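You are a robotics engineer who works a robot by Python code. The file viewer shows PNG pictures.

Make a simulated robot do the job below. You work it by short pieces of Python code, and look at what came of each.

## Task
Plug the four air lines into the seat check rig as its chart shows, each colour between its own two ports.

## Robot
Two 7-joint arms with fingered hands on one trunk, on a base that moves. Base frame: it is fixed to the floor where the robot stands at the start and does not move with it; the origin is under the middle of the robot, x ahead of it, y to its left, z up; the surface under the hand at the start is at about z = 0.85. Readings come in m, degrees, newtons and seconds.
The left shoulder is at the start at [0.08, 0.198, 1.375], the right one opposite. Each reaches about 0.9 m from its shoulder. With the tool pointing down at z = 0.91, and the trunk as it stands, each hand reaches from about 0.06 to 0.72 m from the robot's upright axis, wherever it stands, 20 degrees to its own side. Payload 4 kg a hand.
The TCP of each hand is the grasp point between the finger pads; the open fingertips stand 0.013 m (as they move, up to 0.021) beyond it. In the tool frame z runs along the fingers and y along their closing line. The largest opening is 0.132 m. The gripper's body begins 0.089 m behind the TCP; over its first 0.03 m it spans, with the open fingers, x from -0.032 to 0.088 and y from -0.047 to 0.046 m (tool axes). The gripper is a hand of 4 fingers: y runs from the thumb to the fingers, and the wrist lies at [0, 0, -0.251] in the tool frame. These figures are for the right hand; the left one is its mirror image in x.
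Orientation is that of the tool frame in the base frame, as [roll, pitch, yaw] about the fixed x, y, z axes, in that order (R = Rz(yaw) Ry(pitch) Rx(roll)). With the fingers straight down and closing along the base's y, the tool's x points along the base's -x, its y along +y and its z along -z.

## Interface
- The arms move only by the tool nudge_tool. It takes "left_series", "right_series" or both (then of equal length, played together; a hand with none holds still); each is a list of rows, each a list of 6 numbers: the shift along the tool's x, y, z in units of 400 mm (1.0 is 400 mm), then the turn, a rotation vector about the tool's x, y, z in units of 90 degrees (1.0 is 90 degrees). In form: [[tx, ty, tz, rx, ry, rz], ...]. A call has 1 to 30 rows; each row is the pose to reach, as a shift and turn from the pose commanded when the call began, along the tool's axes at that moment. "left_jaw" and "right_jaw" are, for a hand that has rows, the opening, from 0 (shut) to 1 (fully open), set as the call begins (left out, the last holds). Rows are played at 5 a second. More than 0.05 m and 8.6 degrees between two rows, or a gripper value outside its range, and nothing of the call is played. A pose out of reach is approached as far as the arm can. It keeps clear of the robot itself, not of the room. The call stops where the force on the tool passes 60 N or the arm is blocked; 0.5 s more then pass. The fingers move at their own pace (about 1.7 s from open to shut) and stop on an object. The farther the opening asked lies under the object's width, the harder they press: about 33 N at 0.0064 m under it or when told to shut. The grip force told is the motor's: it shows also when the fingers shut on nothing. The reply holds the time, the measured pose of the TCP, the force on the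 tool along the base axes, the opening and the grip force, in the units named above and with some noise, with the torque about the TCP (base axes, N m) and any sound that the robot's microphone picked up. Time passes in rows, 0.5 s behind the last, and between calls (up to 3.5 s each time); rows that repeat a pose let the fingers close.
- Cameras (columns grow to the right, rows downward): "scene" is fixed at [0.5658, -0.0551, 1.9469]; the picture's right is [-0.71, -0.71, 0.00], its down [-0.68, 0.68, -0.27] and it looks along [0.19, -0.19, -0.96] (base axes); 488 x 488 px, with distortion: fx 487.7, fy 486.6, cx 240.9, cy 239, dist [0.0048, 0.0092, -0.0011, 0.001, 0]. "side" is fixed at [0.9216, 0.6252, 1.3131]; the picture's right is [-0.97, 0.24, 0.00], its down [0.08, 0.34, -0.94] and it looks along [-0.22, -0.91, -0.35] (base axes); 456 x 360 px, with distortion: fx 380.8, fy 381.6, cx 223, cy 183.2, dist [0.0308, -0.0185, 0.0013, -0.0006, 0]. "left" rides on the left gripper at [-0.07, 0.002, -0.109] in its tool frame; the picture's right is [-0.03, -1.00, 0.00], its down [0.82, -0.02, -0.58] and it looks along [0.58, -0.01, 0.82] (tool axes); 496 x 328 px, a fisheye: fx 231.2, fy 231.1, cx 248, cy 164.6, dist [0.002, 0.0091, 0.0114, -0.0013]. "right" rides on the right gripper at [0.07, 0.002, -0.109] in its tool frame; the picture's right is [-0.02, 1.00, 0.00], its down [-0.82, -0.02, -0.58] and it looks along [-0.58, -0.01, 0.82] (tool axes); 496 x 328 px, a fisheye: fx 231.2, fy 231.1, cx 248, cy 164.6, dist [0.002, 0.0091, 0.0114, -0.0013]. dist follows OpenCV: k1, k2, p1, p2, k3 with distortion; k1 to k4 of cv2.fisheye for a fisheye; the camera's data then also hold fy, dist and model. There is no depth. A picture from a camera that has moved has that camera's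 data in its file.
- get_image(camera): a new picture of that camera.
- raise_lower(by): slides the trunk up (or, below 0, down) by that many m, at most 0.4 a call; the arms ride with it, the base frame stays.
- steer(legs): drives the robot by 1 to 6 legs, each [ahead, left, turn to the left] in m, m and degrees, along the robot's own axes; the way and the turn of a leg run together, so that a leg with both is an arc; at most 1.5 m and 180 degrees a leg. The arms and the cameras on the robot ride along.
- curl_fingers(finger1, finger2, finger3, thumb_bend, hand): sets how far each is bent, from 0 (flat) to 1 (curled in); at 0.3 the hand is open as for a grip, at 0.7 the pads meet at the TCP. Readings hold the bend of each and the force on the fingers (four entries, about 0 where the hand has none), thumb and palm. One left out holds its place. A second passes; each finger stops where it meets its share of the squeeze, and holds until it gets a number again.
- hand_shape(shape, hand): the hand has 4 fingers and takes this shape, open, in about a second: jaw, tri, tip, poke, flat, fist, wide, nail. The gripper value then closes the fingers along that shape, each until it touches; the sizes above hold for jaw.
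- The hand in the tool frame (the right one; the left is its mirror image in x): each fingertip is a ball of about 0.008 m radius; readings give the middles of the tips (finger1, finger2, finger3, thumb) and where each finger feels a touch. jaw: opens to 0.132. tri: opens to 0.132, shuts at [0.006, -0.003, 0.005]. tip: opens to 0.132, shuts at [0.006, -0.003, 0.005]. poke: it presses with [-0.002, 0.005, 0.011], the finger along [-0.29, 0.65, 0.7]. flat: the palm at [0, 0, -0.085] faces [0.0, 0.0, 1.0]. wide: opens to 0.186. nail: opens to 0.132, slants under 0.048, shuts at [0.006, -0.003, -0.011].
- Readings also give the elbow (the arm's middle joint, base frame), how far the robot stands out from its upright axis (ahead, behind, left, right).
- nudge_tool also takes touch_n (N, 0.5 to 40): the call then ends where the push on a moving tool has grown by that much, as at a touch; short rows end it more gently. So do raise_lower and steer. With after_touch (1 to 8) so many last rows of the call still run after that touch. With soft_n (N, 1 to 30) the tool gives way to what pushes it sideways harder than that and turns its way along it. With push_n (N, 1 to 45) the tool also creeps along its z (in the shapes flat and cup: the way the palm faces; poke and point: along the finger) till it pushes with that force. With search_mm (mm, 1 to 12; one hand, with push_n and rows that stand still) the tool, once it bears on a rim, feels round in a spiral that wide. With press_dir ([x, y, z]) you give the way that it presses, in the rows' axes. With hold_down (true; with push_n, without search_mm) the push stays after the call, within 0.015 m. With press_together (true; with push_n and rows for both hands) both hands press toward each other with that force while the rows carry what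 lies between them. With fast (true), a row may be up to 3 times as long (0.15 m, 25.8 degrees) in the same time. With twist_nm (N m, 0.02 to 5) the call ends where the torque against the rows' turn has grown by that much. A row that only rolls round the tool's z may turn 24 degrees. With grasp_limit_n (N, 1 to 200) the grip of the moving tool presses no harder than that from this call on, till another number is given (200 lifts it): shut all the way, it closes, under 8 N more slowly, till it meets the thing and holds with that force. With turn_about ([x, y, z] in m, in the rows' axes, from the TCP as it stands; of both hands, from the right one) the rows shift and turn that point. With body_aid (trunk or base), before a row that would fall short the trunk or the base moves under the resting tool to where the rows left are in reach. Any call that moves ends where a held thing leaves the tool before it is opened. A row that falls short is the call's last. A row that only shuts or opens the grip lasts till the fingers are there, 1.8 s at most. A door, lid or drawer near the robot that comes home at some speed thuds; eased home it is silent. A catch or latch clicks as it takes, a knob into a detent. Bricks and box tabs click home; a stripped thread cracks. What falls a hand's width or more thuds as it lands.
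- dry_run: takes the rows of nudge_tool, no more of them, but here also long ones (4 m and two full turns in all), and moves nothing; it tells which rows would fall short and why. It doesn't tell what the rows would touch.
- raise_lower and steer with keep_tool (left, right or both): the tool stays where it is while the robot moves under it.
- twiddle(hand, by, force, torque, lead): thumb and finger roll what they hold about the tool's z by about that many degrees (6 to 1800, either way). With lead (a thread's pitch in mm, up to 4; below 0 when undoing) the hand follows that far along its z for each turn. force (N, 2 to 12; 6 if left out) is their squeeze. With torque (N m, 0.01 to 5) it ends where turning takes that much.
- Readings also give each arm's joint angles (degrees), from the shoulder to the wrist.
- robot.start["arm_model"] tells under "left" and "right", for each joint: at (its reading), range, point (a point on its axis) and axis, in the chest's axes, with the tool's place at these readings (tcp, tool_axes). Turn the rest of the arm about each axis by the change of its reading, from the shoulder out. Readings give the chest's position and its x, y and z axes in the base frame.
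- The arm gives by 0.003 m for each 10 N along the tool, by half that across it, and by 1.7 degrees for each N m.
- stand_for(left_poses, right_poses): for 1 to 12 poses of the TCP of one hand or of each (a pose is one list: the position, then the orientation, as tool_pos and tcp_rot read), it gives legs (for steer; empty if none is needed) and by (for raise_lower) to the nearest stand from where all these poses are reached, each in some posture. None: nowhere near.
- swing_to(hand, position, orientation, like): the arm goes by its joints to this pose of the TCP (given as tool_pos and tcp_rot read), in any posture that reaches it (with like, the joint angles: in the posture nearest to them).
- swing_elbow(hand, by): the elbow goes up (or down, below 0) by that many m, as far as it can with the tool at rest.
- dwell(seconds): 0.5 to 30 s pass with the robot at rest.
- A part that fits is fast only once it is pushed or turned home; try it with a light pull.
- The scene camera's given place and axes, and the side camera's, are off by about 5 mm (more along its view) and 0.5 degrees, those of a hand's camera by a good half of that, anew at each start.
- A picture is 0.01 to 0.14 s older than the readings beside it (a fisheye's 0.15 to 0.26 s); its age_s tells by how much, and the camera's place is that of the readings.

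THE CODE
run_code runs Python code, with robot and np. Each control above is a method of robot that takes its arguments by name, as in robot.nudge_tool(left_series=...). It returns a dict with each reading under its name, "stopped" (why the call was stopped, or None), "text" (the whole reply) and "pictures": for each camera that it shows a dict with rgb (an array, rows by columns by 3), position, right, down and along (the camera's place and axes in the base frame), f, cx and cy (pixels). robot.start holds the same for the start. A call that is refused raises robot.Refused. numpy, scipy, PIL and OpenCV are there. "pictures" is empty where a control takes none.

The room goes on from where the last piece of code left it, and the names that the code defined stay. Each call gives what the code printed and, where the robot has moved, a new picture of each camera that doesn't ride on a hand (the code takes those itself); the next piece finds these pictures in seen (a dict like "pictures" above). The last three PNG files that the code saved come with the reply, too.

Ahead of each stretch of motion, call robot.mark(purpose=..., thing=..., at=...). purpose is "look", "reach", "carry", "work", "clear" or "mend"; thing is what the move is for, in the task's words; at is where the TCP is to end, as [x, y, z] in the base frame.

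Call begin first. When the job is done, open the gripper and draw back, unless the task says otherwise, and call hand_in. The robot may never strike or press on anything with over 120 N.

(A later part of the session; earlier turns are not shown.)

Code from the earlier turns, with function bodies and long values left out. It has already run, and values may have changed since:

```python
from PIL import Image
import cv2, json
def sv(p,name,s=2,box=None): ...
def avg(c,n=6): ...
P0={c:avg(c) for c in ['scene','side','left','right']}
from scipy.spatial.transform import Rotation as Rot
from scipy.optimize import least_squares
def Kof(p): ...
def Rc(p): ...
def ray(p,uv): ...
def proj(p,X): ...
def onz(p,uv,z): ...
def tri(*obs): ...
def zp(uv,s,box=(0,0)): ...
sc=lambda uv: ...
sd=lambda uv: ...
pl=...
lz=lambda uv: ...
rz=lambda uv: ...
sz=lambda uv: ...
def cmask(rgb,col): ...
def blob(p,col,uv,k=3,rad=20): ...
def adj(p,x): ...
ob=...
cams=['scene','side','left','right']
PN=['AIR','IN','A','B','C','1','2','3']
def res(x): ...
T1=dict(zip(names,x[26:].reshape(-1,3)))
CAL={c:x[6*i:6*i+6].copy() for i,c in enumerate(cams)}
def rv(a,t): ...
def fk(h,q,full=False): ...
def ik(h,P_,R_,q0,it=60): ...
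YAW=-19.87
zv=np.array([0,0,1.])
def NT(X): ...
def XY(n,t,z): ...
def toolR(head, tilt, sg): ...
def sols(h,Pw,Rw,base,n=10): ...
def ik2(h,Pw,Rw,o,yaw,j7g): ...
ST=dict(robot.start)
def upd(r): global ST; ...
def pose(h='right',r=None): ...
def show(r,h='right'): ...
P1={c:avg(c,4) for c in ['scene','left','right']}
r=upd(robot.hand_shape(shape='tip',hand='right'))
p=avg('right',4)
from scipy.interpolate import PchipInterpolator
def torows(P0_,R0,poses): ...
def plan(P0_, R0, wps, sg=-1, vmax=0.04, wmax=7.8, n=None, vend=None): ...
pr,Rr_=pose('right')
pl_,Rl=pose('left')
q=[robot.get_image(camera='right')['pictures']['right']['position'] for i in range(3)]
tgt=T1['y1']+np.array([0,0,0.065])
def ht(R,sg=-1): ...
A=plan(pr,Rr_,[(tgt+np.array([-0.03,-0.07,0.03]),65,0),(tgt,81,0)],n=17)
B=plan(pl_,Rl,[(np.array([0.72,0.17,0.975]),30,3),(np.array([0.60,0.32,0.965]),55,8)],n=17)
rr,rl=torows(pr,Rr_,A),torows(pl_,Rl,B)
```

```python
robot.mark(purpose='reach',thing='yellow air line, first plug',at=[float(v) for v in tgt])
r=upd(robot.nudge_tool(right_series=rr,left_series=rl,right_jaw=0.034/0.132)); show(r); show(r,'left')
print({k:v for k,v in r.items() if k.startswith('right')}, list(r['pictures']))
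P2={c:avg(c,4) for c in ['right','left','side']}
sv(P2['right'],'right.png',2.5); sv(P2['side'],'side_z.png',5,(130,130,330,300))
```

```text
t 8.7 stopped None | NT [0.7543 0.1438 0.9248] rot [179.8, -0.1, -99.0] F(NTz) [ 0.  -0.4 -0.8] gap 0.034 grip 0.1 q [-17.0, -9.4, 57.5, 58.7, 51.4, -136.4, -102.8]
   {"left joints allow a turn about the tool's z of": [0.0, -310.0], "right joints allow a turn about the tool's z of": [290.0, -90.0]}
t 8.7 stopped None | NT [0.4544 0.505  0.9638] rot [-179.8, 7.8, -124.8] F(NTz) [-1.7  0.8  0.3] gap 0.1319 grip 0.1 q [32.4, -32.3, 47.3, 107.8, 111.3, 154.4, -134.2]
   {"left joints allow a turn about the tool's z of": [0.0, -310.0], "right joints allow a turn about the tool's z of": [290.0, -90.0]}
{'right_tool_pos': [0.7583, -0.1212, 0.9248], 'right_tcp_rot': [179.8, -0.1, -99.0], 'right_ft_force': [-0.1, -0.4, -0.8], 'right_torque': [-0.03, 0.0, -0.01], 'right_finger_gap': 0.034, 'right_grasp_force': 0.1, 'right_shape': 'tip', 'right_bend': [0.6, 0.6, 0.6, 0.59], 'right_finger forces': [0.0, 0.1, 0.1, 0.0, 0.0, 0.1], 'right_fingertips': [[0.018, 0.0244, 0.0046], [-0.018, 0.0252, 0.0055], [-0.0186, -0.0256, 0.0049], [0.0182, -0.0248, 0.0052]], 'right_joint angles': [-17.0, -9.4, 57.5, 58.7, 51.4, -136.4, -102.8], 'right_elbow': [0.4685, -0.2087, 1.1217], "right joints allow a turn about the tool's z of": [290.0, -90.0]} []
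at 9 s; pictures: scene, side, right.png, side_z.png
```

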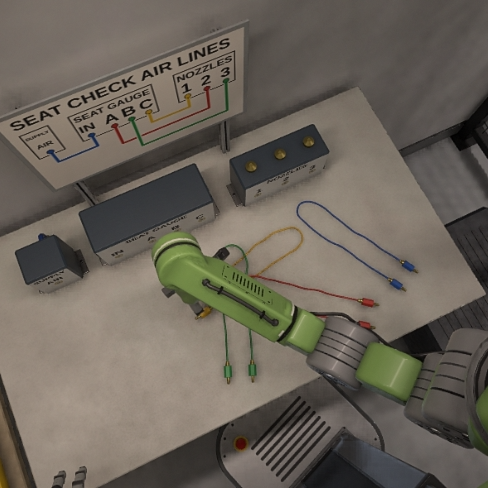

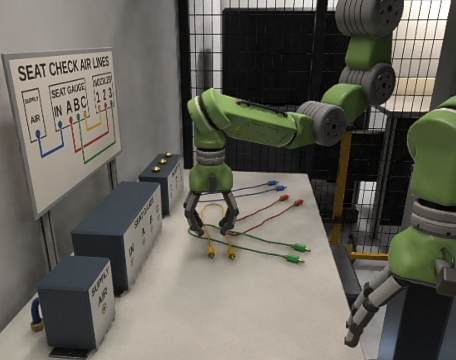

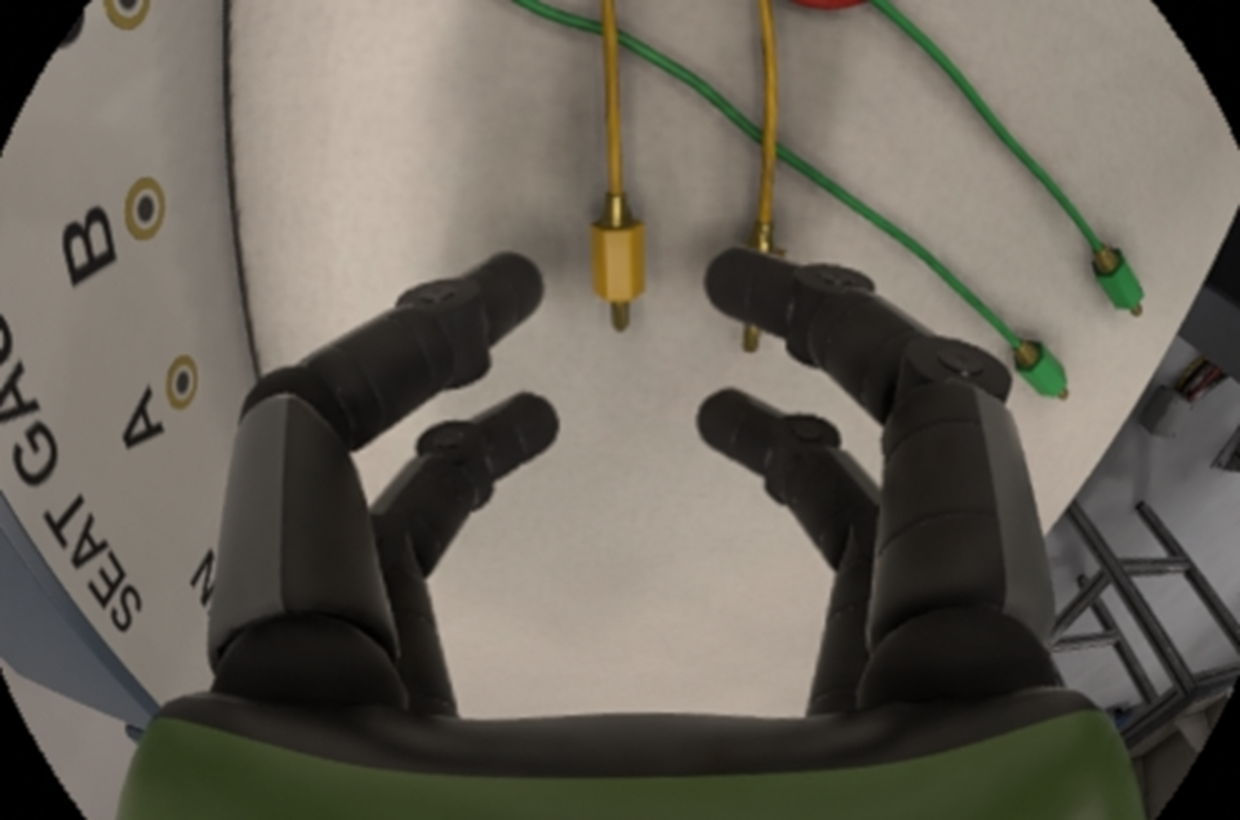

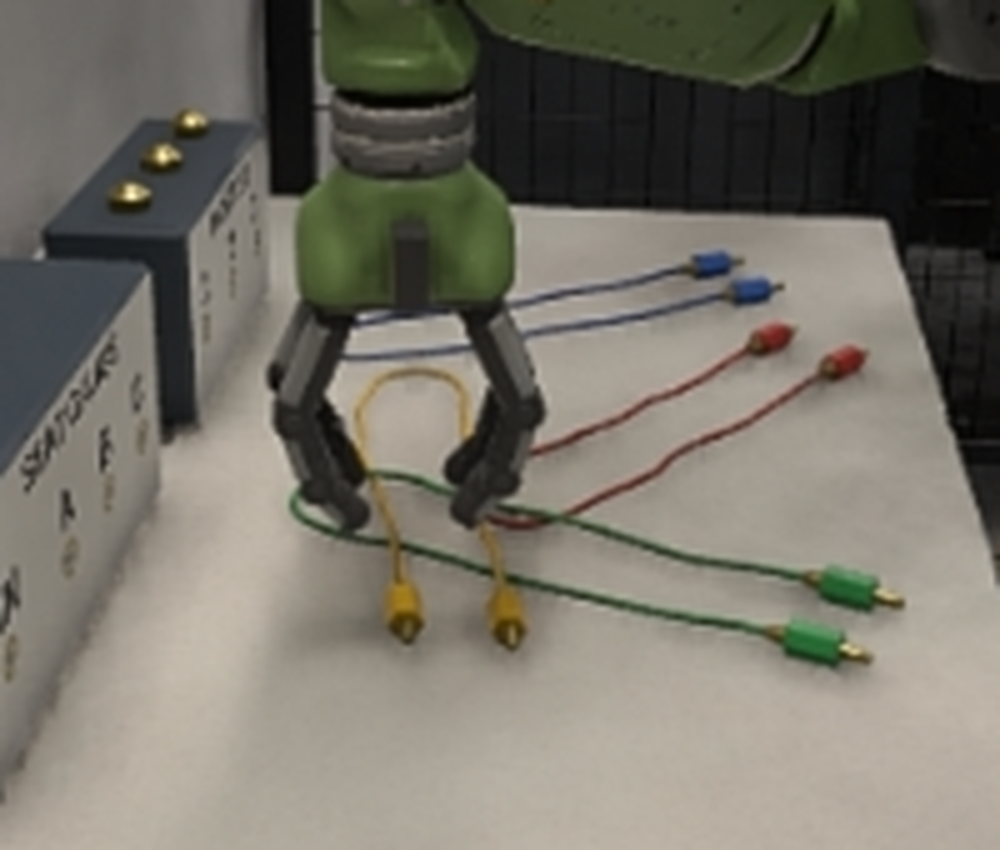

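```python
def toolcam(p,r,h='right'):
    P_,R_=pose(h,r); q=dict(p); q['position']=R_.T@(p['position']-P_)
    for k in('right','down','along'): q[k]=R_.T@p[k]
    return q
tc=toolcam(P2['right'],ST); print({k:tc[k] for k in('position','right','down','along')})
def sph(p,c,r=0.008,n=48):
    d=c-p['position']; D_=np.linalg.norm(d); d=d/D_; a=np.cross(d,[.3,.5,.8]); a/=np.linalg.norm(a); b=np.cross(d,a); t=np.linspace(0,2*np.pi,n)
    rr_=r*np.sqrt(1-(r/D_)**2); return proj(p,c-d*r*r/D_+rr_*(np.outer(np.cos(t),a)+np.outer(np.sin(t),b)))
def plugpts(c,d,roll=0,up=zv):
    d=d/np.linalg.norm(d); s=np.cross(up,d); s/=np.linalg.norm(s); u=np.cross(d,s)
    ring=lambda x,r,n,ph=0: np.array([c+x*d+r*(np.cos(t+ph)*s+np.sin(t+ph)*u) for t in np.arange(n)*2*np.pi/n])
    return dict(body=np.vstack([ring(.012,.0081,6,roll),ring(-.012,.0081,6,roll)]),nose=np.vstack([ring(.012,.003,16),ring(.025,.003,16),ring(.026,.002,16)]),barb=np.vstack([ring(-.012,.0042,16),ring(-.022,.003,16)]))
def hull(uv): return cv2.convexHull(uv.astype(np.float32))[:,0]
def over(p,curves,name,box,s,gain=1.0):
    im=Image.fromarray(np.clip(p['rgb']*gain,0,255).astype(np.uint8)).crop(box); im=np.array(im.resize((int(im.width*s),int(im.height*s)),Image.BICUBIC))
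    for c in curves:
        c=np.atleast_2d(c); q=((c-np.array(box[:2])+.5)*s-.5)
        if len(q)==1: cv2.drawMarker(im,tuple(q[0].round().astype(int)),(255,0,255),cv2.MARKER_CROSS,12,1)
        else: cv2.polylines(im,[(q*16).round().astype(np.int32)],True,(0,255,255),1,cv2.LINE_AA,4)
    Image.fromarray(im).save(name)
hv=lambda h,pit=0: np.array([np.cos(np.radians(h))*np.cos(np.radians(pit)),np.sin(np.radians(h))*np.cos(np.radians(pit)),np.sin(np.radians(pit))])
cur=[sph(tc,np.array([sx*.018,sy*.025,.005])) for sx in(1,-1) for sy in(1,-1)]
cur+=[hull(proj(P2['right'],v)) for v in plugpts(T1['y1'],hv(81)).values()]
over(P2['right'],cur,'o.png',(170,60,330,200),8,1.3)
over(P2['right'],[proj(P2['right'],T1[k]) for k in 'ABC'],'o2.png',(20,0,120,180),6)
over(P1['right'],[proj(P1['right'],T1[k]) for k in '123'],'o3.png',(180,190,330,270),8)
```

```text
{'position': array([ 0.0702,  0.0003, -0.1086]), 'right': array([-0.0235,  0.9997, -0.0013]), 'down': array([-0.8162, -0.0199, -0.5775]), 'along': array([-0.5774, -0.0127,  0.8165])}
at 9 s; pictures: o.png, o2.png, o3.png
```

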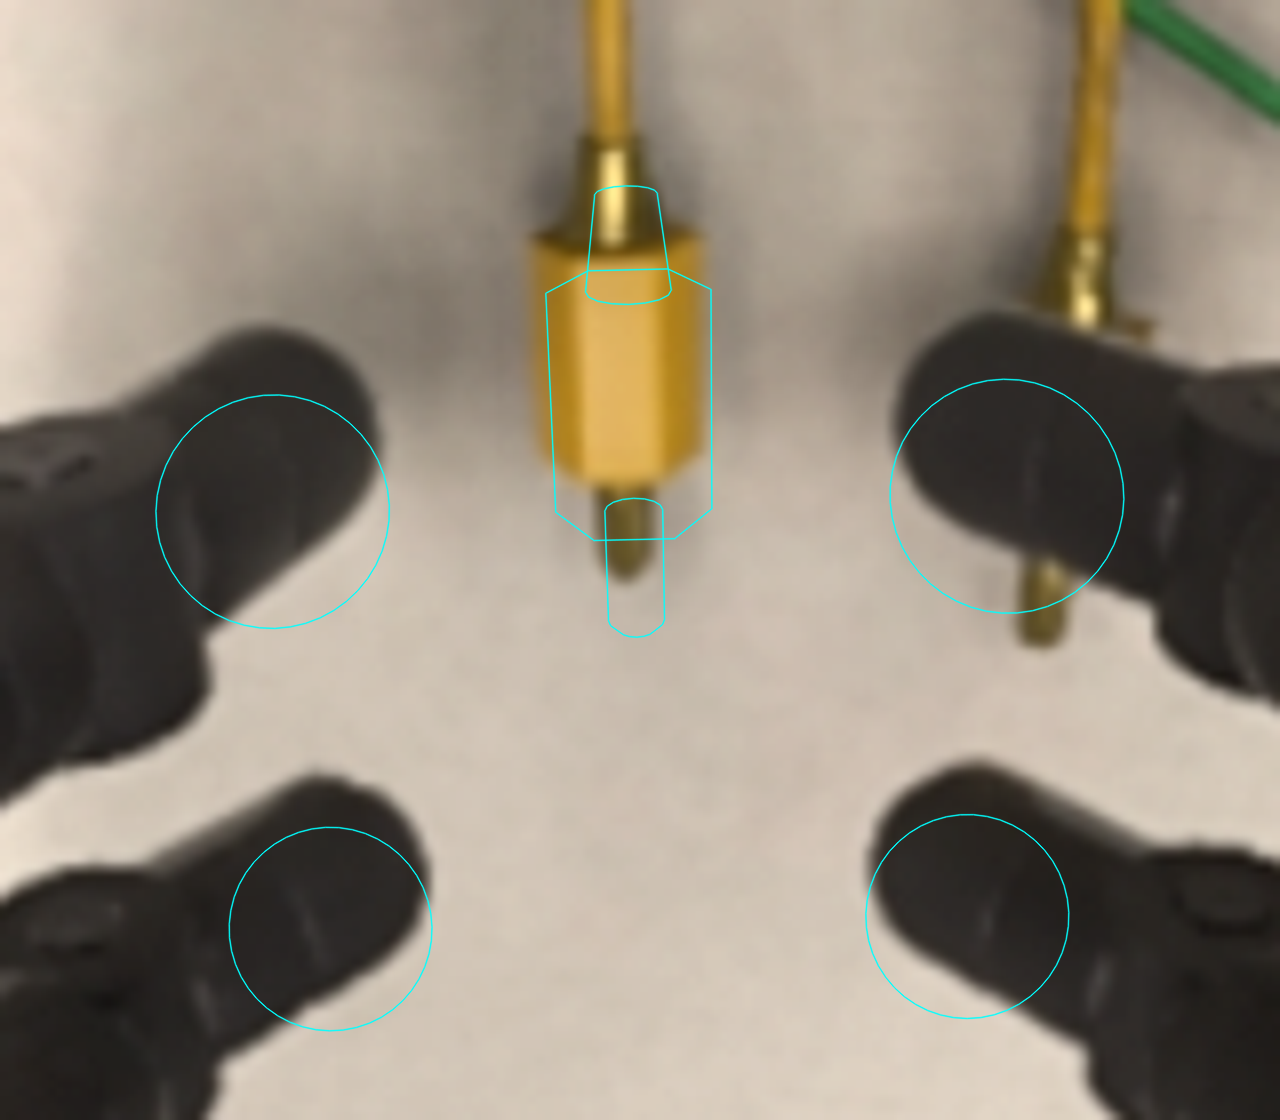

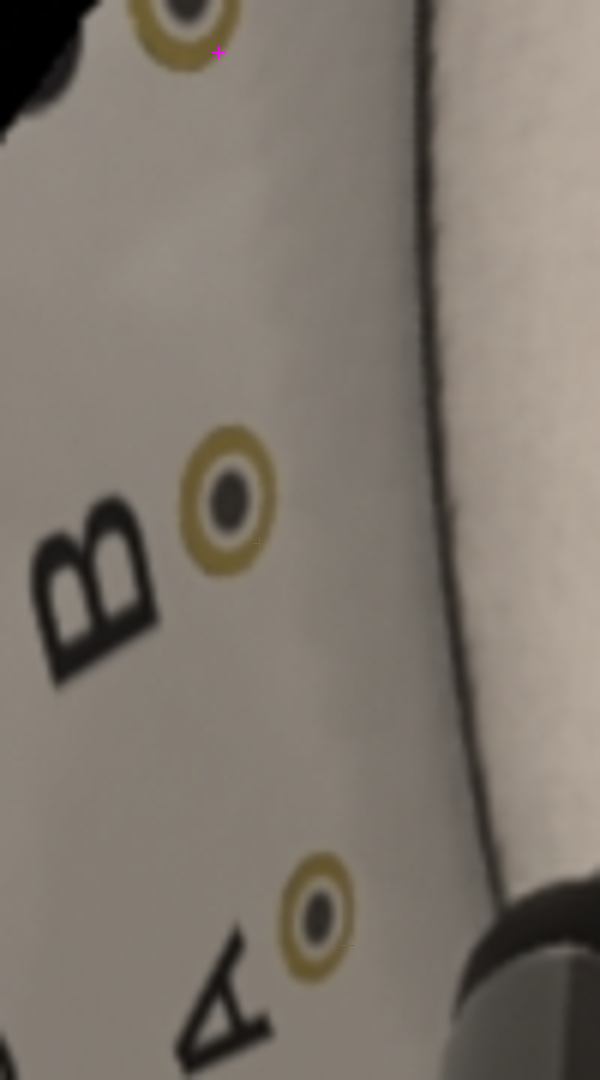

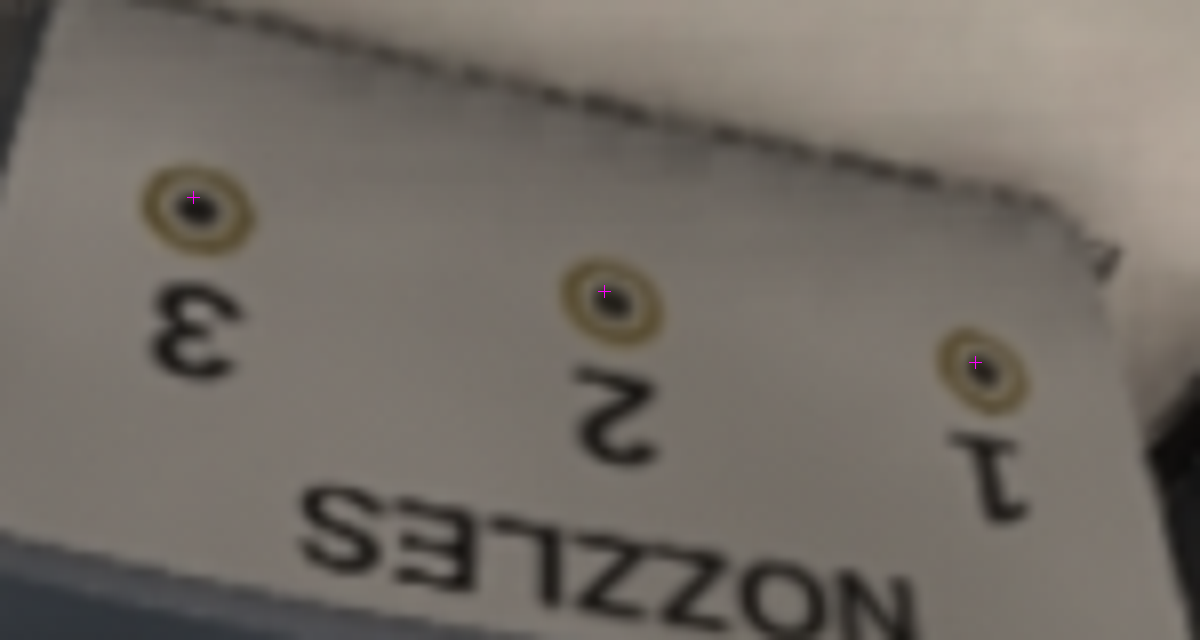

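```python
from scipy import ndimage as ndi
def portpx(p,uv,rad=9,sig=1.2):
    g=p['rgb'].astype(float).mean(2); gs=ndi.gaussian_filter(g,sig); u0,v0=np.round(uv).astype(int)
    if not(2<=u0<g.shape[1]-2 and 0<=v0<g.shape[0]-2): return None
    yy,xx=np.mgrid[:g.shape[0],:g.shape[1]]; m=np.hypot(xx-uv[0],yy-uv[1])<=rad
    i=np.where(m,gs,1e9).argmin(); v,u=np.unravel_index(i,g.shape)
    up=6; w=14; a0,b0=max(u-w,0),max(v-w,0); pa=cv2.resize(g[b0:v+w+1,a0:u+w+1],None,fx=up,fy=up,interpolation=cv2.INTER_CUBIC)
    bg=np.percentile(pa,65); cu,cv_=int((u-a0+.5)*up),int((v-b0+.5)*up); lo=pa[cv_,cu]
    lab,n=ndi.label(pa<lo+.4*(bg-lo)); mm=lab==lab[cv_,cu]; cy,cx=ndi.center_of_mass(mm)
    return np.array([(cx+.5)/up-.5+a0,(cy+.5)/up-.5+b0])
def blobh(p,col,uv,k=3,rad=20):
    up=4; rgb=cv2.resize(p['rgb'],None,fx=up,fy=up,interpolation=cv2.INTER_CUBIC)
    m=cmask(rgb,col).astype(np.uint8); kk=int(k*up)|1
    m=cv2.morphologyEx(m,cv2.MORPH_OPEN,cv2.getStructuringElement(cv2.MORPH_ELLIPSE,(kk,kk)))
    n,lab,st,ce=cv2.connectedComponentsWithStats(m); ce=(ce+.5)/up-.5; d=np.linalg.norm(ce[1:]-uv,axis=1)
    if len(d)==0 or d.min()>rad: return None
    H=cv2.convexHull(np.argwhere(lab==1+d.argmin())[:,::-1].astype(np.int32)); M=cv2.moments(H)
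    return (np.array([M['m10'],M['m01']])/M['m00']+.5)/up-.5
VIEWS={'S':('scene',P0['scene']),'D':('side',P0['side']),'L0':('left',P0['left']),'R0':('right',P0['right']),'L1':('left',P1['left']),'R1':('right',P1['right']),'R2':('right',P2['right'])}
mp={'scene':'S','side':'D','left':'L0','right':'R0'}
OB=[(mp[c],k,uv,0.5 if k in pl or k in PN else 0.9) for c,k,uv in ob]
for k in '123': OB.append(('R1',k,portpx(P1['right'],proj(P1['right'],T1[k]),3),.25))
for k,uv in {'A':(72.5,152.5),'B':(58,83.3)}.items(): OB.append(('R2',k,portpx(P2['right'],np.array(uv),3),.25))
OB.append(('R2','C',np.array(zp((186,-2),6,(20,0))),.8))
for k,uv in {'B':(757,29),'C':(846,101)}.items(): OB.append(('L1',k,portpx(P1['left'],np.array(zp(uv,2)),2,.7),.5))
OB.append(('R2','y1',np.array(zp((619,352),8,(170,60))),.4))
for k,uv in {'g1':(1043,372),'g2':(1117,283)}.items(): OB.append(('R2',k,blobh(P2['right'],'g',zp(uv,2.5),5),.6))
for k,uv in {'y1':(573,238),'y2':(537,303),'g1':(455,439),'g2':(502,467)}.items(): OB.append(('L1',k,blobh(P1['left'],k[0],zp(uv,2),6),.5))
for k,uv in {'y1':(1097,447),'y2':(1137,393)}.items(): OB.append(('R1',k,blobh(P1['right'],'y',zp(uv,2.5),5),.6))
for o in OB[-16:]: print(o, proj(VIEWS[o[0]][1],T1[o[1]]))
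PT={'AIR':0.,'IN':-.14,'A':-.22,'B':-.28,'C':-.34,'1':-.482,'2':-.552,'3':-.622}
def bundle(extra=None):
    global T1,CAL,FACE,ZT
    vn=[v for v in VIEWS if VIEWS[v][0] in('left','right')]; names=list(T1); nX=3*len(names)
    def res(x):
        cal={c:x[6*i:6*i+6] for i,c in enumerate(cams)}; X=dict(zip(names,x[28:28+nX].reshape(-1,3))); e=x[28+nX:].reshape(-1,6); r=[]
        C={v:adj(p,cal[c]+(e[vn.index(v)] if v in vn else 0)) for v,(c,p) in VIEWS.items()}
        for v in VIEWS:
            o=[o for o in OB if o[0]==v]
            if o: r+=list(((np.atleast_2d(proj(C[v],np.array([X[a[1]] for a in o])))-np.array([a[2] for a in o]))/np.array([[a[3]] for a in o])).ravel())
        for i,c in enumerate(cams):
            s=1 if i<2 else .6
            r+=list(x[6*i:6*i+3]/(np.array([.004,.004,.007])*s))+list(x[6*i+3:6*i+6]/(np.radians(.45)*s))
        r+=list((e/np.array([.0005]*3+[np.radians(.12)]*3)).ravel())
        for k in pl: r.append((X[k][2]-x[24])/.0003)
        n_=hv(x[27]*100)
        for k in PN: r+=[(X[k][2]-x[25])/.0003,(X[k]@n_-x[26])/.0003]
        r.append((x[24]-.857)/.003)
        if extra: r+=extra(x,X,cal)
        return np.array(r)
    x0=np.r_[np.concatenate([CAL[c] for c in cams]),.858,.896,.8967,YAW/100,np.array([T1[k] for k in names]).ravel(),np.zeros(6*len(vn))]
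    so=least_squares(res,x0,x_scale=.003,loss='soft_l1',f_scale=2,max_nfev=25); x=so.x
    cov=np.linalg.inv(so.jac.T@so.jac); sd_=np.sqrt(np.diag(cov))
    print('cost',so.cost,len(so.fun)-len(x0))
    for i,c in enumerate(cams): print(c,x[6*i:6*i+3],np.degrees(x[6*i+3:6*i+6]),'sd',sd_[6*i:6*i+3])
    print('plug z, port z, face, yaw',x[24:28],sd_[24:28])
    T1=dict(zip(names,x[28:28+nX].reshape(-1,3))); CAL={c:x[6*i:6*i+6].copy() for i,c in enumerate(cams)}
    for k in PN+list(pl): print(k,NT(T1[k]),end='; ')
    print(); return so
so=bundle()
tcc=adj(tc,CAL['right']); pc=adj(P2['right'],CAL['right'])
cur=[sph(tcc,np.array([sx*.018,sy*.025,.005])) for sx in(1,-1) for sy in(1,-1)]
cur+=[hull(proj(pc,v)) for v in plugpts(T1['y1'],hv(81)).values()]
over(P2['right'],cur,'o.png',(170,60,330,200),8,1.3)
```

```text
('R1', '2', array([256.0583, 227.365 ]), 0.25) [255.0889 225.9979]
('R1', '3', array([204.1831, 215.7375]), 0.25) [203.6506 214.1759]
('R2', 'A', array([ 72.5661, 152.5638]), 0.25) [ 77.471  157.0014]
('R2', 'B', array([57.7784, 83.1411]), 0.25) [62.801  90.0255]
('R2', 'C', array([50.5833, -0.75  ]), 0.8) [55.8932  8.3246]
('L1', 'B', array([377.92  ,  13.6921]), 0.5) [375.5225  14.1738]
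('L1', 'C', array([422.6426,  49.4702]), 0.5) [419.3286  49.0389]
('R2', 'y1', array([246.9375, 103.5625]), 0.4) [248.3967 109.8999]
('R2', 'g1', array([417.9783, 149.7009]), 0.6) [414.6577 153.3125]
('R2', 'g2', array([448.2395, 114.3063]), 0.6) [445.1433 117.547 ]
('L1', 'y1', array([285.8762, 119.1745]), 0.5) [285.6974 121.5627]
('L1', 'y2', array([268.4801, 151.2314]), 0.5) [268.2153 153.9228]
('L1', 'g1', array([224.7187, 220.3477]), 0.5) [226.755  221.1882]
('L1', 'g2', array([249.3529, 234.1947]), 0.5) [251.5894 234.929 ]
('R1', 'y1', array([440.2859, 179.0552]), 0.6) [438.2781 179.207 ]
('R1', 'y2', array([456.3039, 157.9035]), 0.6) [454.5315 157.9937]
cost 27.483854641133615 101
scene [ 0.0022 -0.0018 -0.002 ] [ 0.4685  0.4041 -0.0221] sd [0.0036 0.0037 0.0032]
side [ 0.0002 -0.0001 -0.0008] [-0.2162  0.2479 -0.2028] sd [0.0027 0.0024 0.0031]
left [ 0.0011 -0.0018 -0.0006] [-0.0528  0.3836 -0.283 ] sd [0.0012 0.0016 0.0018]
right [-0.0019  0.0018  0.004 ] [ 0.0159 -0.2429 -0.0397] sd [0.0012 0.0014 0.0017]
plug z, port z, face, yaw [ 0.8575  0.8969  0.901  -0.1987] [0.0019 0.002  0.0015 0.0016]
AIR [0.9009 0.4063 0.8969]; IN [0.9009 0.2654 0.8969]; A [0.901  0.1846 0.897 ]; B [0.901  0.124  0.8969]; C [0.9009 0.064  0.897 ]; 1 [ 0.9009 -0.0772  0.8969]; 2 [ 0.901  -0.1472  0.8969]; 3 [ 0.901  -0.2174  0.897 ]; y1 [0.7592 0.1418 0.8575]; y2 [0.7126 0.1424 0.8575]; g1 [0.5728 0.1515 0.8574]; g2 [0.5545 0.1026 0.8575]; r1 [ 0.5749 -0.1967  0.8575]; r2 [ 0.5343 -0.1649  0.8575]; b1 [ 0.6092 -0.3212  0.8575]; b2 [ 0.5848 -0.2755  0.8574];
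at 9 s; pictures: o.png
```

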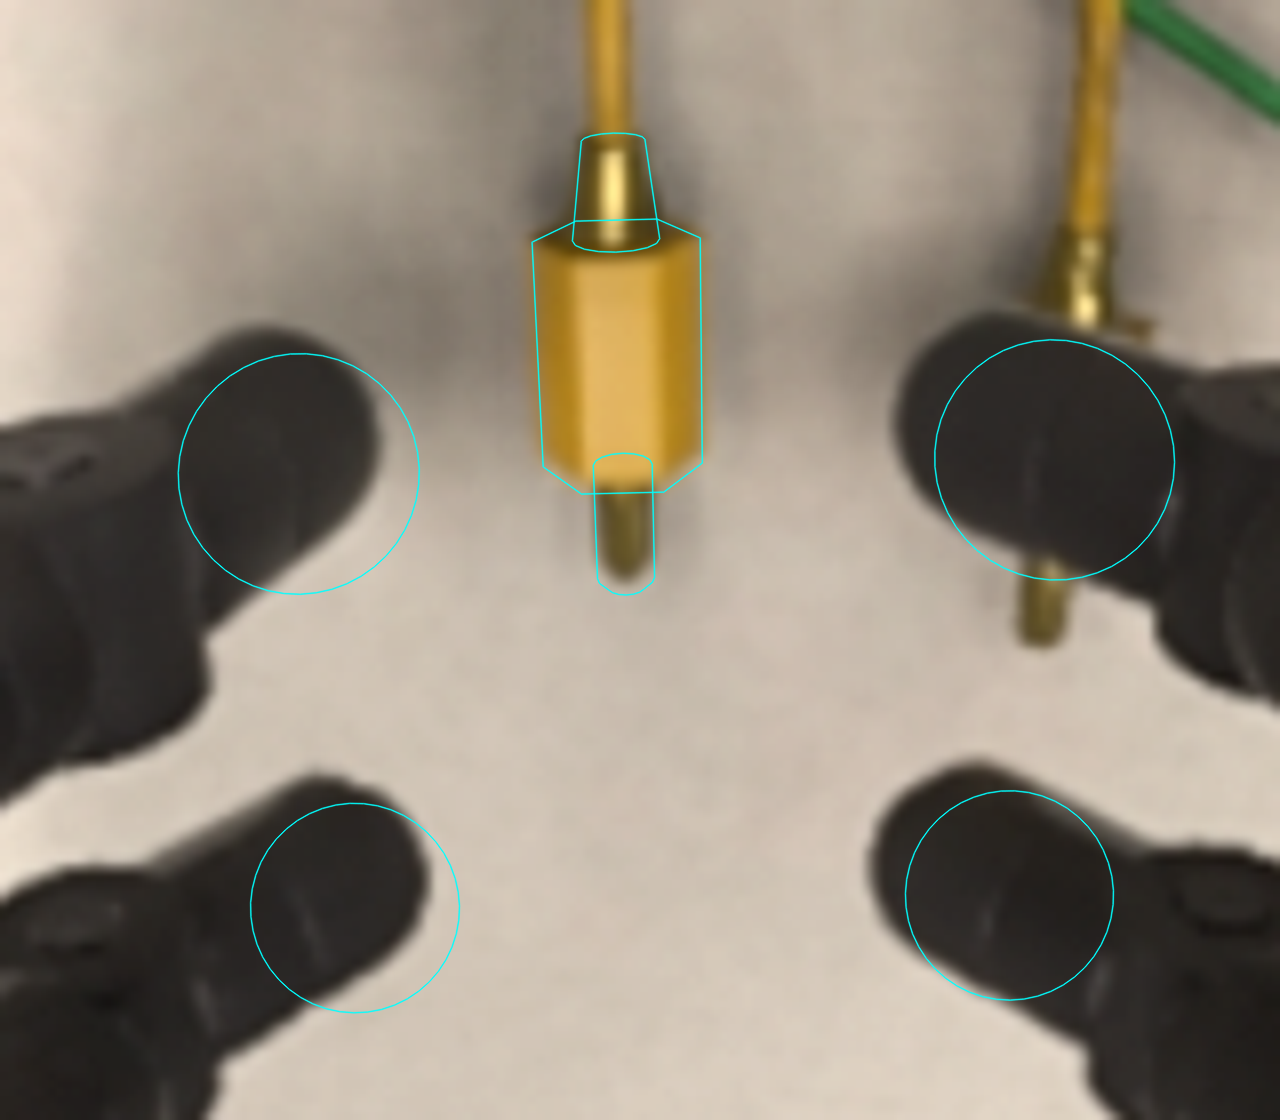

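```python
def fitcirc(p,c0,r0,a0,a1):
    g=p['rgb'].astype(float).mean(2); P_=[]
    for a in np.radians(np.linspace(a0,a1,25)):
        rs=np.linspace(r0-4,r0+4,81); xs=c0[0]+rs*np.cos(a); ys=c0[1]+rs*np.sin(a)
        v=ndi.map_coordinates(g,[ys,xs],order=3); i=np.gradient(v).argmax(); P_.append((xs[i],ys[i]))
    P_=np.array(P_); s=least_squares(lambda x:np.hypot(P_[:,0]-x[0],P_[:,1]-x[1])-x[2],[*c0,r0],loss='soft_l1',f_scale=.3); return s.x,np.std(s.fun)
TIPS=[]
for X,uv,r0,a in [((.018,-.025,.005),(268,432),13.5,(-115,45)),((.018,.025,.005),(1005,420),13.5,(120,260)),((-.018,-.025,.005),(333,870),12,(-110,50)),((-.018,.025,.005),(963,858),12,(125,285))]:
    c,e=fitcirc(P2['right'],zp(uv,8,(170,60)),r0,*a); print(c,e,zp(uv,8,(170,60))); TIPS.append((np.array(X),c[:2]))
TC=tc
def extra(x,X,cal):
    c=adj(TC,cal['right']); e=np.array([proj(c,a)-b for a,b in TIPS])
    return list((e[:,0].reshape(2,2).mean(1))/.4)+list(e[:,1].reshape(2,2).mean(1)/1.2)+[(e[0,1]-e[1,1])/.7,(e[2,1]-e[3,1])/.7]
so=bundle(extra)
tcc=adj(tc,CAL['right']); pc=adj(P2['right'],CAL['right']); print(tcc['position'])
cur=[sph(tcc,np.array([sx*.018,sy*.025,.005])) for sx in(1,-1) for sy in(1,-1)]
cur+=[hull(proj(pc,v)) for v in plugpts(T1['y1'],hv(81)).values()]
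over(P2['right'],cur,'o.png',(170,60,330,200),8,1.3)
for o in OB:
    if o[0][0] in 'LR': print(o[0],o[1],(proj(adj(VIEWS[o[0]][1],CAL[VIEWS[o[0]][0]]),T1[o[1]])-o[2]).round(1),end='; ')
```

```text
[202.6376 114.7119  14.2661] 0.1172895813209752 (203.0625, 113.5625)
[295.2166 112.4872  13.8772] 0.15920627258137912 (295.1875, 112.0625)
[210.0775 169.5017  12.8995] 0.2016613251573881 (211.1875, 168.3125)
[290.9409 167.9076  12.6536] 0.18516578974425307 (289.9375, 166.8125)
cost 31.915670738427277 107
scene [ 0.0026 -0.0015  0.    ] [ 0.3872  0.3588 -0.0665] sd [0.0036 0.0036 0.0026]
side [ 0.002  -0.0011  0.0011] [-0.2135  0.2333 -0.235 ] sd [0.0026 0.0024 0.0029]
left [ 0.0001 -0.0002 -0.0007] [-0.0972  0.3947 -0.3092] sd [0.0011 0.0014 0.0013]
right [0.0007 0.0042 0.0035] [ 0.197  -0.2162 -0.0794] sd [0.0004 0.0007 0.0015]
plug z, port z, face, yaw [ 0.8598  0.899   0.8986 -0.1982] [0.0015 0.0016 0.001  0.0014]
AIR [0.8982 0.4063 0.899 ]; IN [0.8983 0.266  0.899 ]; A [0.8984 0.1854 0.899 ]; B [0.8985 0.1251 0.899 ]; C [0.8985 0.0652 0.8991]; 1 [ 0.8986 -0.0753  0.899 ]; 2 [ 0.8987 -0.1448  0.899 ]; 3 [ 0.8988 -0.2144  0.8991]; y1 [0.7571 0.1426 0.8598]; y2 [0.711  0.1432 0.8598]; g1 [0.5715 0.1521 0.8597]; g2 [0.5533 0.1034 0.8598]; r1 [ 0.5739 -0.1944  0.8598]; r2 [ 0.5335 -0.1628  0.8598]; b1 [ 0.6082 -0.3183  0.8598]; b2 [ 0.5839 -0.2729  0.8597]; 
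[ 0.0647  0.0009 -0.1082]
L0 g1 [ 0.6 -1.5]; L0 g2 [ 0.2 -1.3]; L0 r1 [ 0.4 -0.4]; L0 r2 [ 0.8 -0.6]; L0 b2 [ 0.3 -0.2]; R0 b1 [-0.1 -0.4]; R0 b2 [ 0.1 -0.4]; R0 r1 [ 0.  -0.7]; R0 r2 [ 0.4 -1.1]; R1 1 [-0.4 -0.1]; R1 2 [-0.4 -0.3]; R1 3 [-0.4 -0.4]; R2 A [-0.5  0.6]; R2 B [-0.6  0.8]; R2 C [-0.9  0.5]; L1 B [-0.3  1. ]; L1 C [-1.   0.5]; R2 y1 [-1.   0.4]; R2 g1 [-0.6  0.6]; R2 g2 [-0.5 -0.2]; L1 y1 [-0.3  1.6]; L1 y2 [-0.3  1.4]; L1 g1 [0.5 0.8]; L1 g2 [0.5 0.6]; R1 y1 [-0.4 -0. ]; R1 y2 [-0.5 -0. ];
at 9 s; pictures: o.png
```

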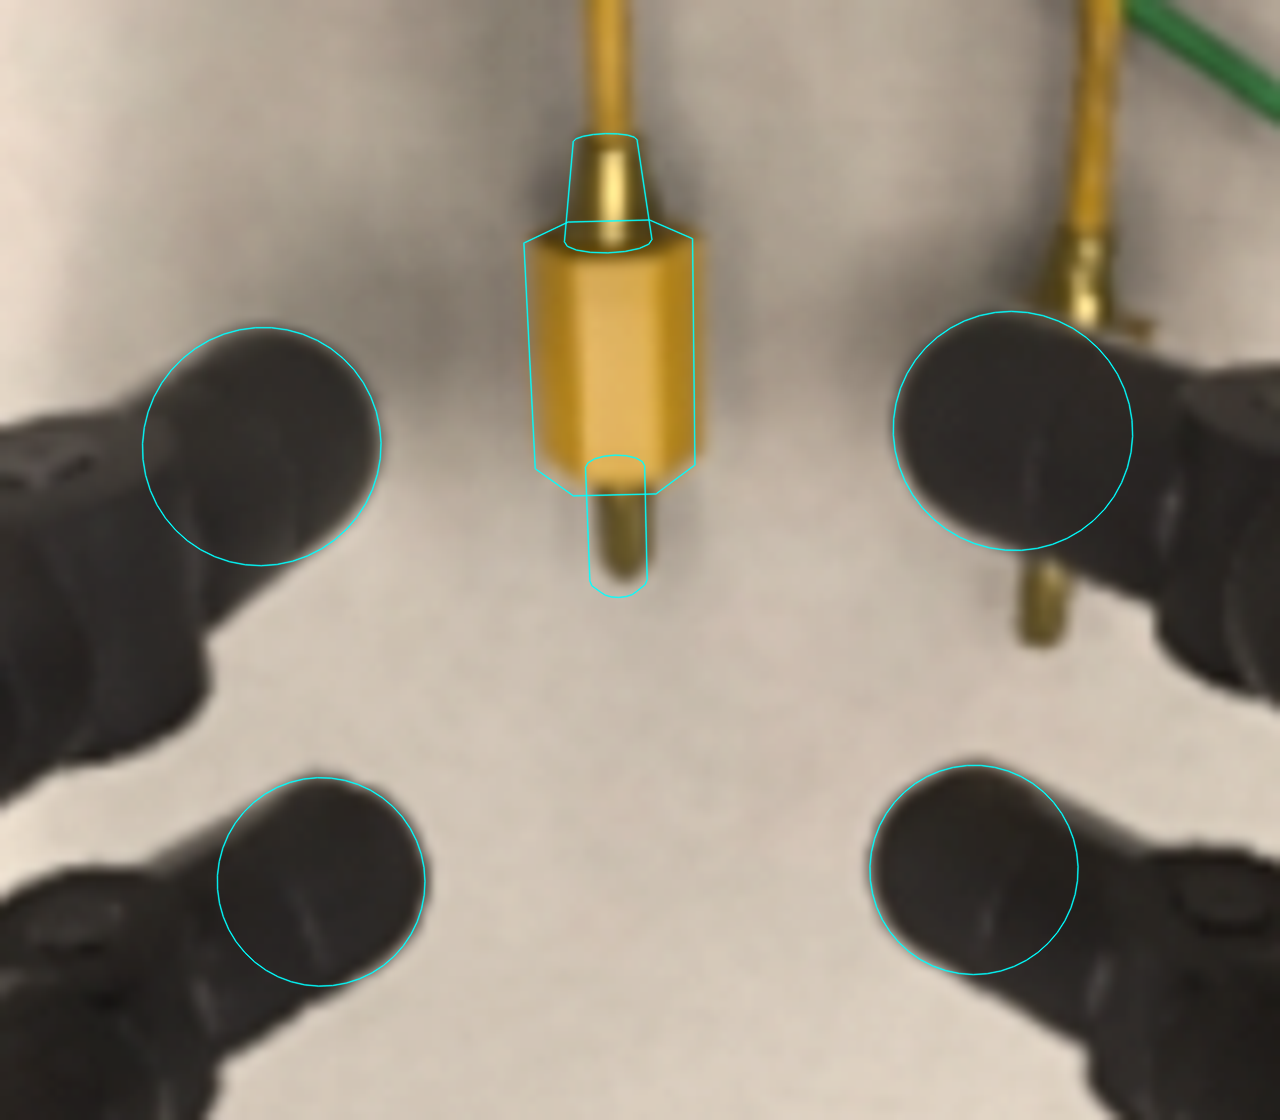

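```python
TCC=adj(TC,CAL['right'])
def onx(p,uv,x):
    o,d=ray(p,uv); return o+d*(x-o[0])/d[0]
for uv in [(435,293),(832,280),(795,275),(872,285),(955,362)]: print(uv,onx(TCC,zp(uv,2.5),.027))
for uv in [(445,438),(810,430),(783,428),(838,433)]: print(uv,onx(TCC,zp(uv,2.5),-.009))
def plugpts(c,d,roll=0,up=zv):
    d=d/np.linalg.norm(d); s=np.cross(up,d); s/=np.linalg.norm(s); u=np.cross(d,s)
    ring=lambda x,r,n,ph=0: np.array([c+x*d+r*(np.cos(t+ph)*s+np.sin(t+ph)*u) for t in np.arange(n)*2*np.pi/n])
    return dict(body=np.vstack([ring(.012,.0081,6,roll),ring(-.012,.0081,6,roll)]),nose=np.vstack([ring(.012,.0028,16),ring(NL-.0015,.0028,16),ring(NL,.0016,16)]),barb=np.vstack([ring(-.012,.0048,16),ring(-.022,.003,16)]))
NL=.026
def inside(H,q,m=0): return cv2.pointPolygonTest(H.astype(np.float32),(float(q[0]),float(q[1])),True)>-m
def outline(p,c,d,roll,up,excl=()):
    V=plugpts(c,d,roll,up); U={k:proj(p,v) for k,v in V.items()}; I={k:cv2.convexHull(U[k].astype(np.float32),returnPoints=False)[:,0] for k in U}; H={k:U[k][I[k]] for k in U}; out=[]
    for k in V:
        idx=I[k]; ce=H[k].mean(0)
        for a,b in zip(idx,np.roll(idx,-1)):
            e=U[k][b]-U[k][a]; l=np.linalg.norm(e)
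            if l<.3: continue
            nrm=np.array([e[1],-e[0]])/l; nrm*=np.sign(nrm@(U[k][a]-ce)); m=max(1,int(l/1.2))
            for t in (np.arange(m)+.5)/m:
                q=U[k][a]+t*e
                if any(inside(H[j],q,1.2) for j in H if j!=k) or any(inside(E,q,2.) for E in excl): continue
                if k=='barb' and abs(nrm@(H['body'].mean(0)-ce))/np.linalg.norm(H['body'].mean(0)-ce)>.7: continue
                out.append((k,a,b,t,q,nrm,min(1,l/m)))
    return out
def fitplug(p,mk,x0,sig,up=zv,excl=(),its=5):
    img=p['rgb'].astype(float); x=np.array(x0,float)
    for it in range(its):
        O=outline(p,*mk(x),up,excl); w=3.2 if it<2 else 2.0; ss=np.linspace(-w,w,33); M=[]
        for k,a,b,t,q,nrm,wt in O:
            xs=q[0]+ss*nrm[0]; ys=q[1]+ss*nrm[1]; v=np.stack([ndi.map_coordinates(img[...,j],[ys,xs],order=1,mode='nearest') for j in range(3)],1)
            sat=(v.max(1)-v.min(1))/(v.max(1)+8)
            if sat[:14].max()-sat[-3:].mean()<.12: continue
            i0=0 if k=='body' or it>=2 else sat[:16].argmax()
            dv=v[i0]-v[-1]
            if np.linalg.norm(dv)<20: continue
            f=(v-v[-1])@dv/(dv@dv); j=np.where(f>.5)[0].max()
            s=ss[j]+(ss[1]-ss[0])*(f[j]-.5)/(f[j]-f[j+1]); M.append((k,a,b,t,q+s*nrm,nrm,wt))
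        def rs(x):
            U={k:proj(p,v) for k,v in plugpts(*mk(x),up).items()}
            return np.r_[[np.sqrt(wt)*(U[k][a]*(1-t)+U[k][b]*t-q)@nrm/.4 for k,a,b,t,q,nrm,wt in M],(x-x0)/sig]
        s=least_squares(rs,x,x_scale=sig,loss='soft_l1',f_scale=1); x=s.x
    return x,np.sqrt(np.diag(np.linalg.inv(s.jac.T@s.jac))),len(M),np.std(s.fun)*.4
def wcam(img,r=None):
    P_,R_=pose('right',r); q=dict(TCC); q['rgb']=img['rgb']; q['position']=P_+R_@TCC['position']
    for k in('right','down','along'): q[k]=R_@TCC[k]
    return q
def fingers(r=None):
    r=r or ST; E=[]
    for t in r['right_fingertips']:
        t=np.array(t); E.append(hull(np.vstack([sph(TCC,t),sph(TCC,t+np.array([0,np.sign(t[1])*.018,-.011]),.009)])))
    return E
def tableplug(p,X0,h0,name='o.png',z=None):
    z=X0[2] if z is None else z
    mk=lambda x:(np.array([x[0],x[1],z]),hv(x[2]),0)
    x,sd_,n,e=fitplug(p,mk,np.array([X0[0],X0[1],h0]),np.array([.01,.01,15]),excl=fingers())
    c=proj(p,mk(x)[0]).round().astype(int)
    over(p,[hull(proj(p,v)) for v in plugpts(*mk(x)).values()],name,(c[0]-60,c[1]-45,c[0]+60,c[1]+45),7,1.2)
    print('plug',NT(mk(x)[0]),'head',x[2].round(1),'sd',sd_,n,round(e,2)); return mk(x)[0],x[2]
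ZP=.8598
pw=wcam(P2['right']); c,hd=tableplug(pw,T1['y1'],81)
```

```text
(435, 293) [ 0.027  -0.0331 -0.0167]
(832, 280) [ 0.027   0.038  -0.0139]
(795, 275) [ 0.027   0.0314 -0.012 ]
(872, 285) [ 0.027   0.0454 -0.0156]
(955, 362) [ 0.027   0.0481 -0.0433]
(445, 438) [-0.009  -0.0395 -0.0116]
(810, 430) [-0.009   0.04   -0.0111]
(783, 428) [-0.009   0.034  -0.0102]
(838, 433) [-0.009   0.0461 -0.0125]
plug [0.7566 0.1413 0.8598] head 81.3 sd [0.     0.0001 0.1868] 101 0.21
at 9 s; pictures: o.png
```

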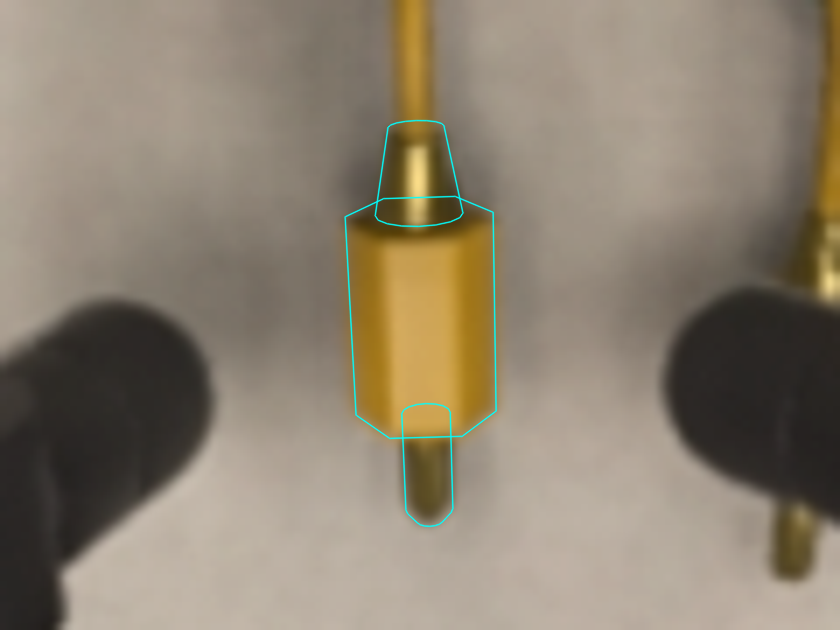

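```python
def go(wps,jaw=None,n=None,vmax=.04,wmax=7.8,check=True,**kw):
    P_,R_=pose('right'); A=plan(P_,R_,wps,n=n,vmax=vmax,wmax=wmax); rows=torows(P_,R_,A)
    if check:
        t=robot.dry_run(right_series=rows)['text']
        if 'every row is in reach' not in t: print(t); raise RuntimeError('short')
    if jaw is not None: kw['right_jaw']=jaw/.132
    r=upd(robot.nudge_tool(right_series=rows,**kw)); show(r); return r
def rel(dw,n=1,jaw=None,hold=0,**kw):
    P_,R_=pose('right'); d=R_.T@np.array(dw)/.4
    rows=[list(d*min(1,(i+1)/n))+[0,0,0] for i in range(n+hold)]
    if jaw is not None: kw['right_jaw']=jaw/.132
    r=upd(robot.nudge_tool(right_series=rows,**kw)); show(r); return r
G=c-.0215*hv(hd); G[2]=ZP+.006
robot.mark(purpose='reach',thing='yellow air line, first plug',at=[float(v) for v in G])
r=go([(G+.022*zv,hd,0),(G+.006*zv,hd,0)],jaw=.026,vmax=.02)
r=rel([0,0,-.011],n=6,touch_n=2.5); print(r['text'])
p=avg('right',3); pw=wcam(p); c2,hd2=tableplug(pw,c,hd); sv(p,'right.png',2.5)
```

```text
t 10.2 stopped None | NT [0.7611 0.1219 0.8728] rot [-179.8, -0.1, -98.9] F(NTz) [ 0.2  0.2 -0.5] gap 0.0265 grip 0.1 q [-14.0, -9.2, 48.6, 61.6, 44.0, -125.5, -113.0]
   {"right joints allow a turn about the tool's z of": [300.0, -60.0]}
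t 12.0 stopped stopped in row 6 (right hand): the force on the tool changed by as much as was asked; the commanded pose now lies on the row's line, as far along as the tool got | NT [0.7614 0.1206 0.8654] rot [-179.8, -0.1, -98.9] F(NTz) [ 0.2 -0.5  0.3] gap 0.0268 grip 0.0 q [-13.9, -8.9, 47.5, 61.4, 43.1, -123.9, -114.1]
   {"right joints allow a turn about the tool's z of": [300.0, -60.0], 'stopped in row 6 (right hand)': "the force on the tool changed by as much as was asked; the commanded pose now lies on the row's line, as far along as the tool got"}
t: 12.0
left_tool_pos: [0.5993, 0.3204, 0.9637]
left_tcp_rot: [-179.8, 7.8, -124.8]
left_ft_force: [0.3, -0.7, -0.2]
left_torque: [0.01, 0.03, -0.01]
left_finger_gap: 0.1319
left_grasp_force: 0.0
left_shape: jaw
left_bend: [0.3, 0.3, 0.3, 0.3]
left_finger forces: [0.0, 0.1, 0.1, 0.0, 0.1, 0.0]
left_fingertips: [[-0.0177, 0.0741, 0.0043], [0.0179, 0.0742, 0.0051], [0.018, -0.0741, 0.0057], [-0.018, -0.0747, 0.0051]]
left_joint angles: [32.3, -32.3, 47.3, 107.7, 111.3, 154.4, -134.2]
left_elbow: [0.3426, 0.1474, 1.0809]
right_tool_pos: [0.7571, -0.1454, 0.8654]
right_tcp_rot: [-179.8, -0.1, -98.9]
right_ft_force: [0.0, -0.5, 0.3]
right_torque: [0.01, -0.01, 0.0]
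right_finger_gap: 0.0268
right_grasp_force: 0.0
right_shape: tip
right_bend: [0.62, 0.62, 0.62, 0.62]
right_finger forces: [0.0, 0.1, 0.0, 0.0, 0.0, 0.0]
right_fingertips: [[0.0183, 0.0217, 0.0054], [-0.0177, 0.0212, 0.0054], [-0.0183, -0.0206, 0.0049], [0.0179, -0.0215, 0.006]]
right_joint angles: [-13.9, -8.9, 47.5, 61.4, 43.1, -123.9, -114.1]
right_elbow: [0.4548, -0.2205, 1.0989]
right joints allow a turn about the tool's z of: [300.0, -60.0]
trunk travel left (down, up): [-0.783, 0.057]
robot x, y, heading: [0.2704, -0.046, -0.1]
stands out: [0.548, 0.275, 0.438, 0.279]
chest position: [0.274, -0.0465, 1.374]
chest axes: [[1.0, -0.0017, -0.0017], [0.0017, 1.0, -0.0005], [0.0017, 0.0005, 1.0]]
stopped in row 6 (right hand): the force on the tool changed by as much as was asked; the commanded pose now lies on the row's line, as far along as the tool got
plug [0.757  0.1423 0.8598] head 81.2 sd [0.     0.0001 0.1759] 106 0.33
at 12 s; pictures: scene, side, o.png, right.png
```

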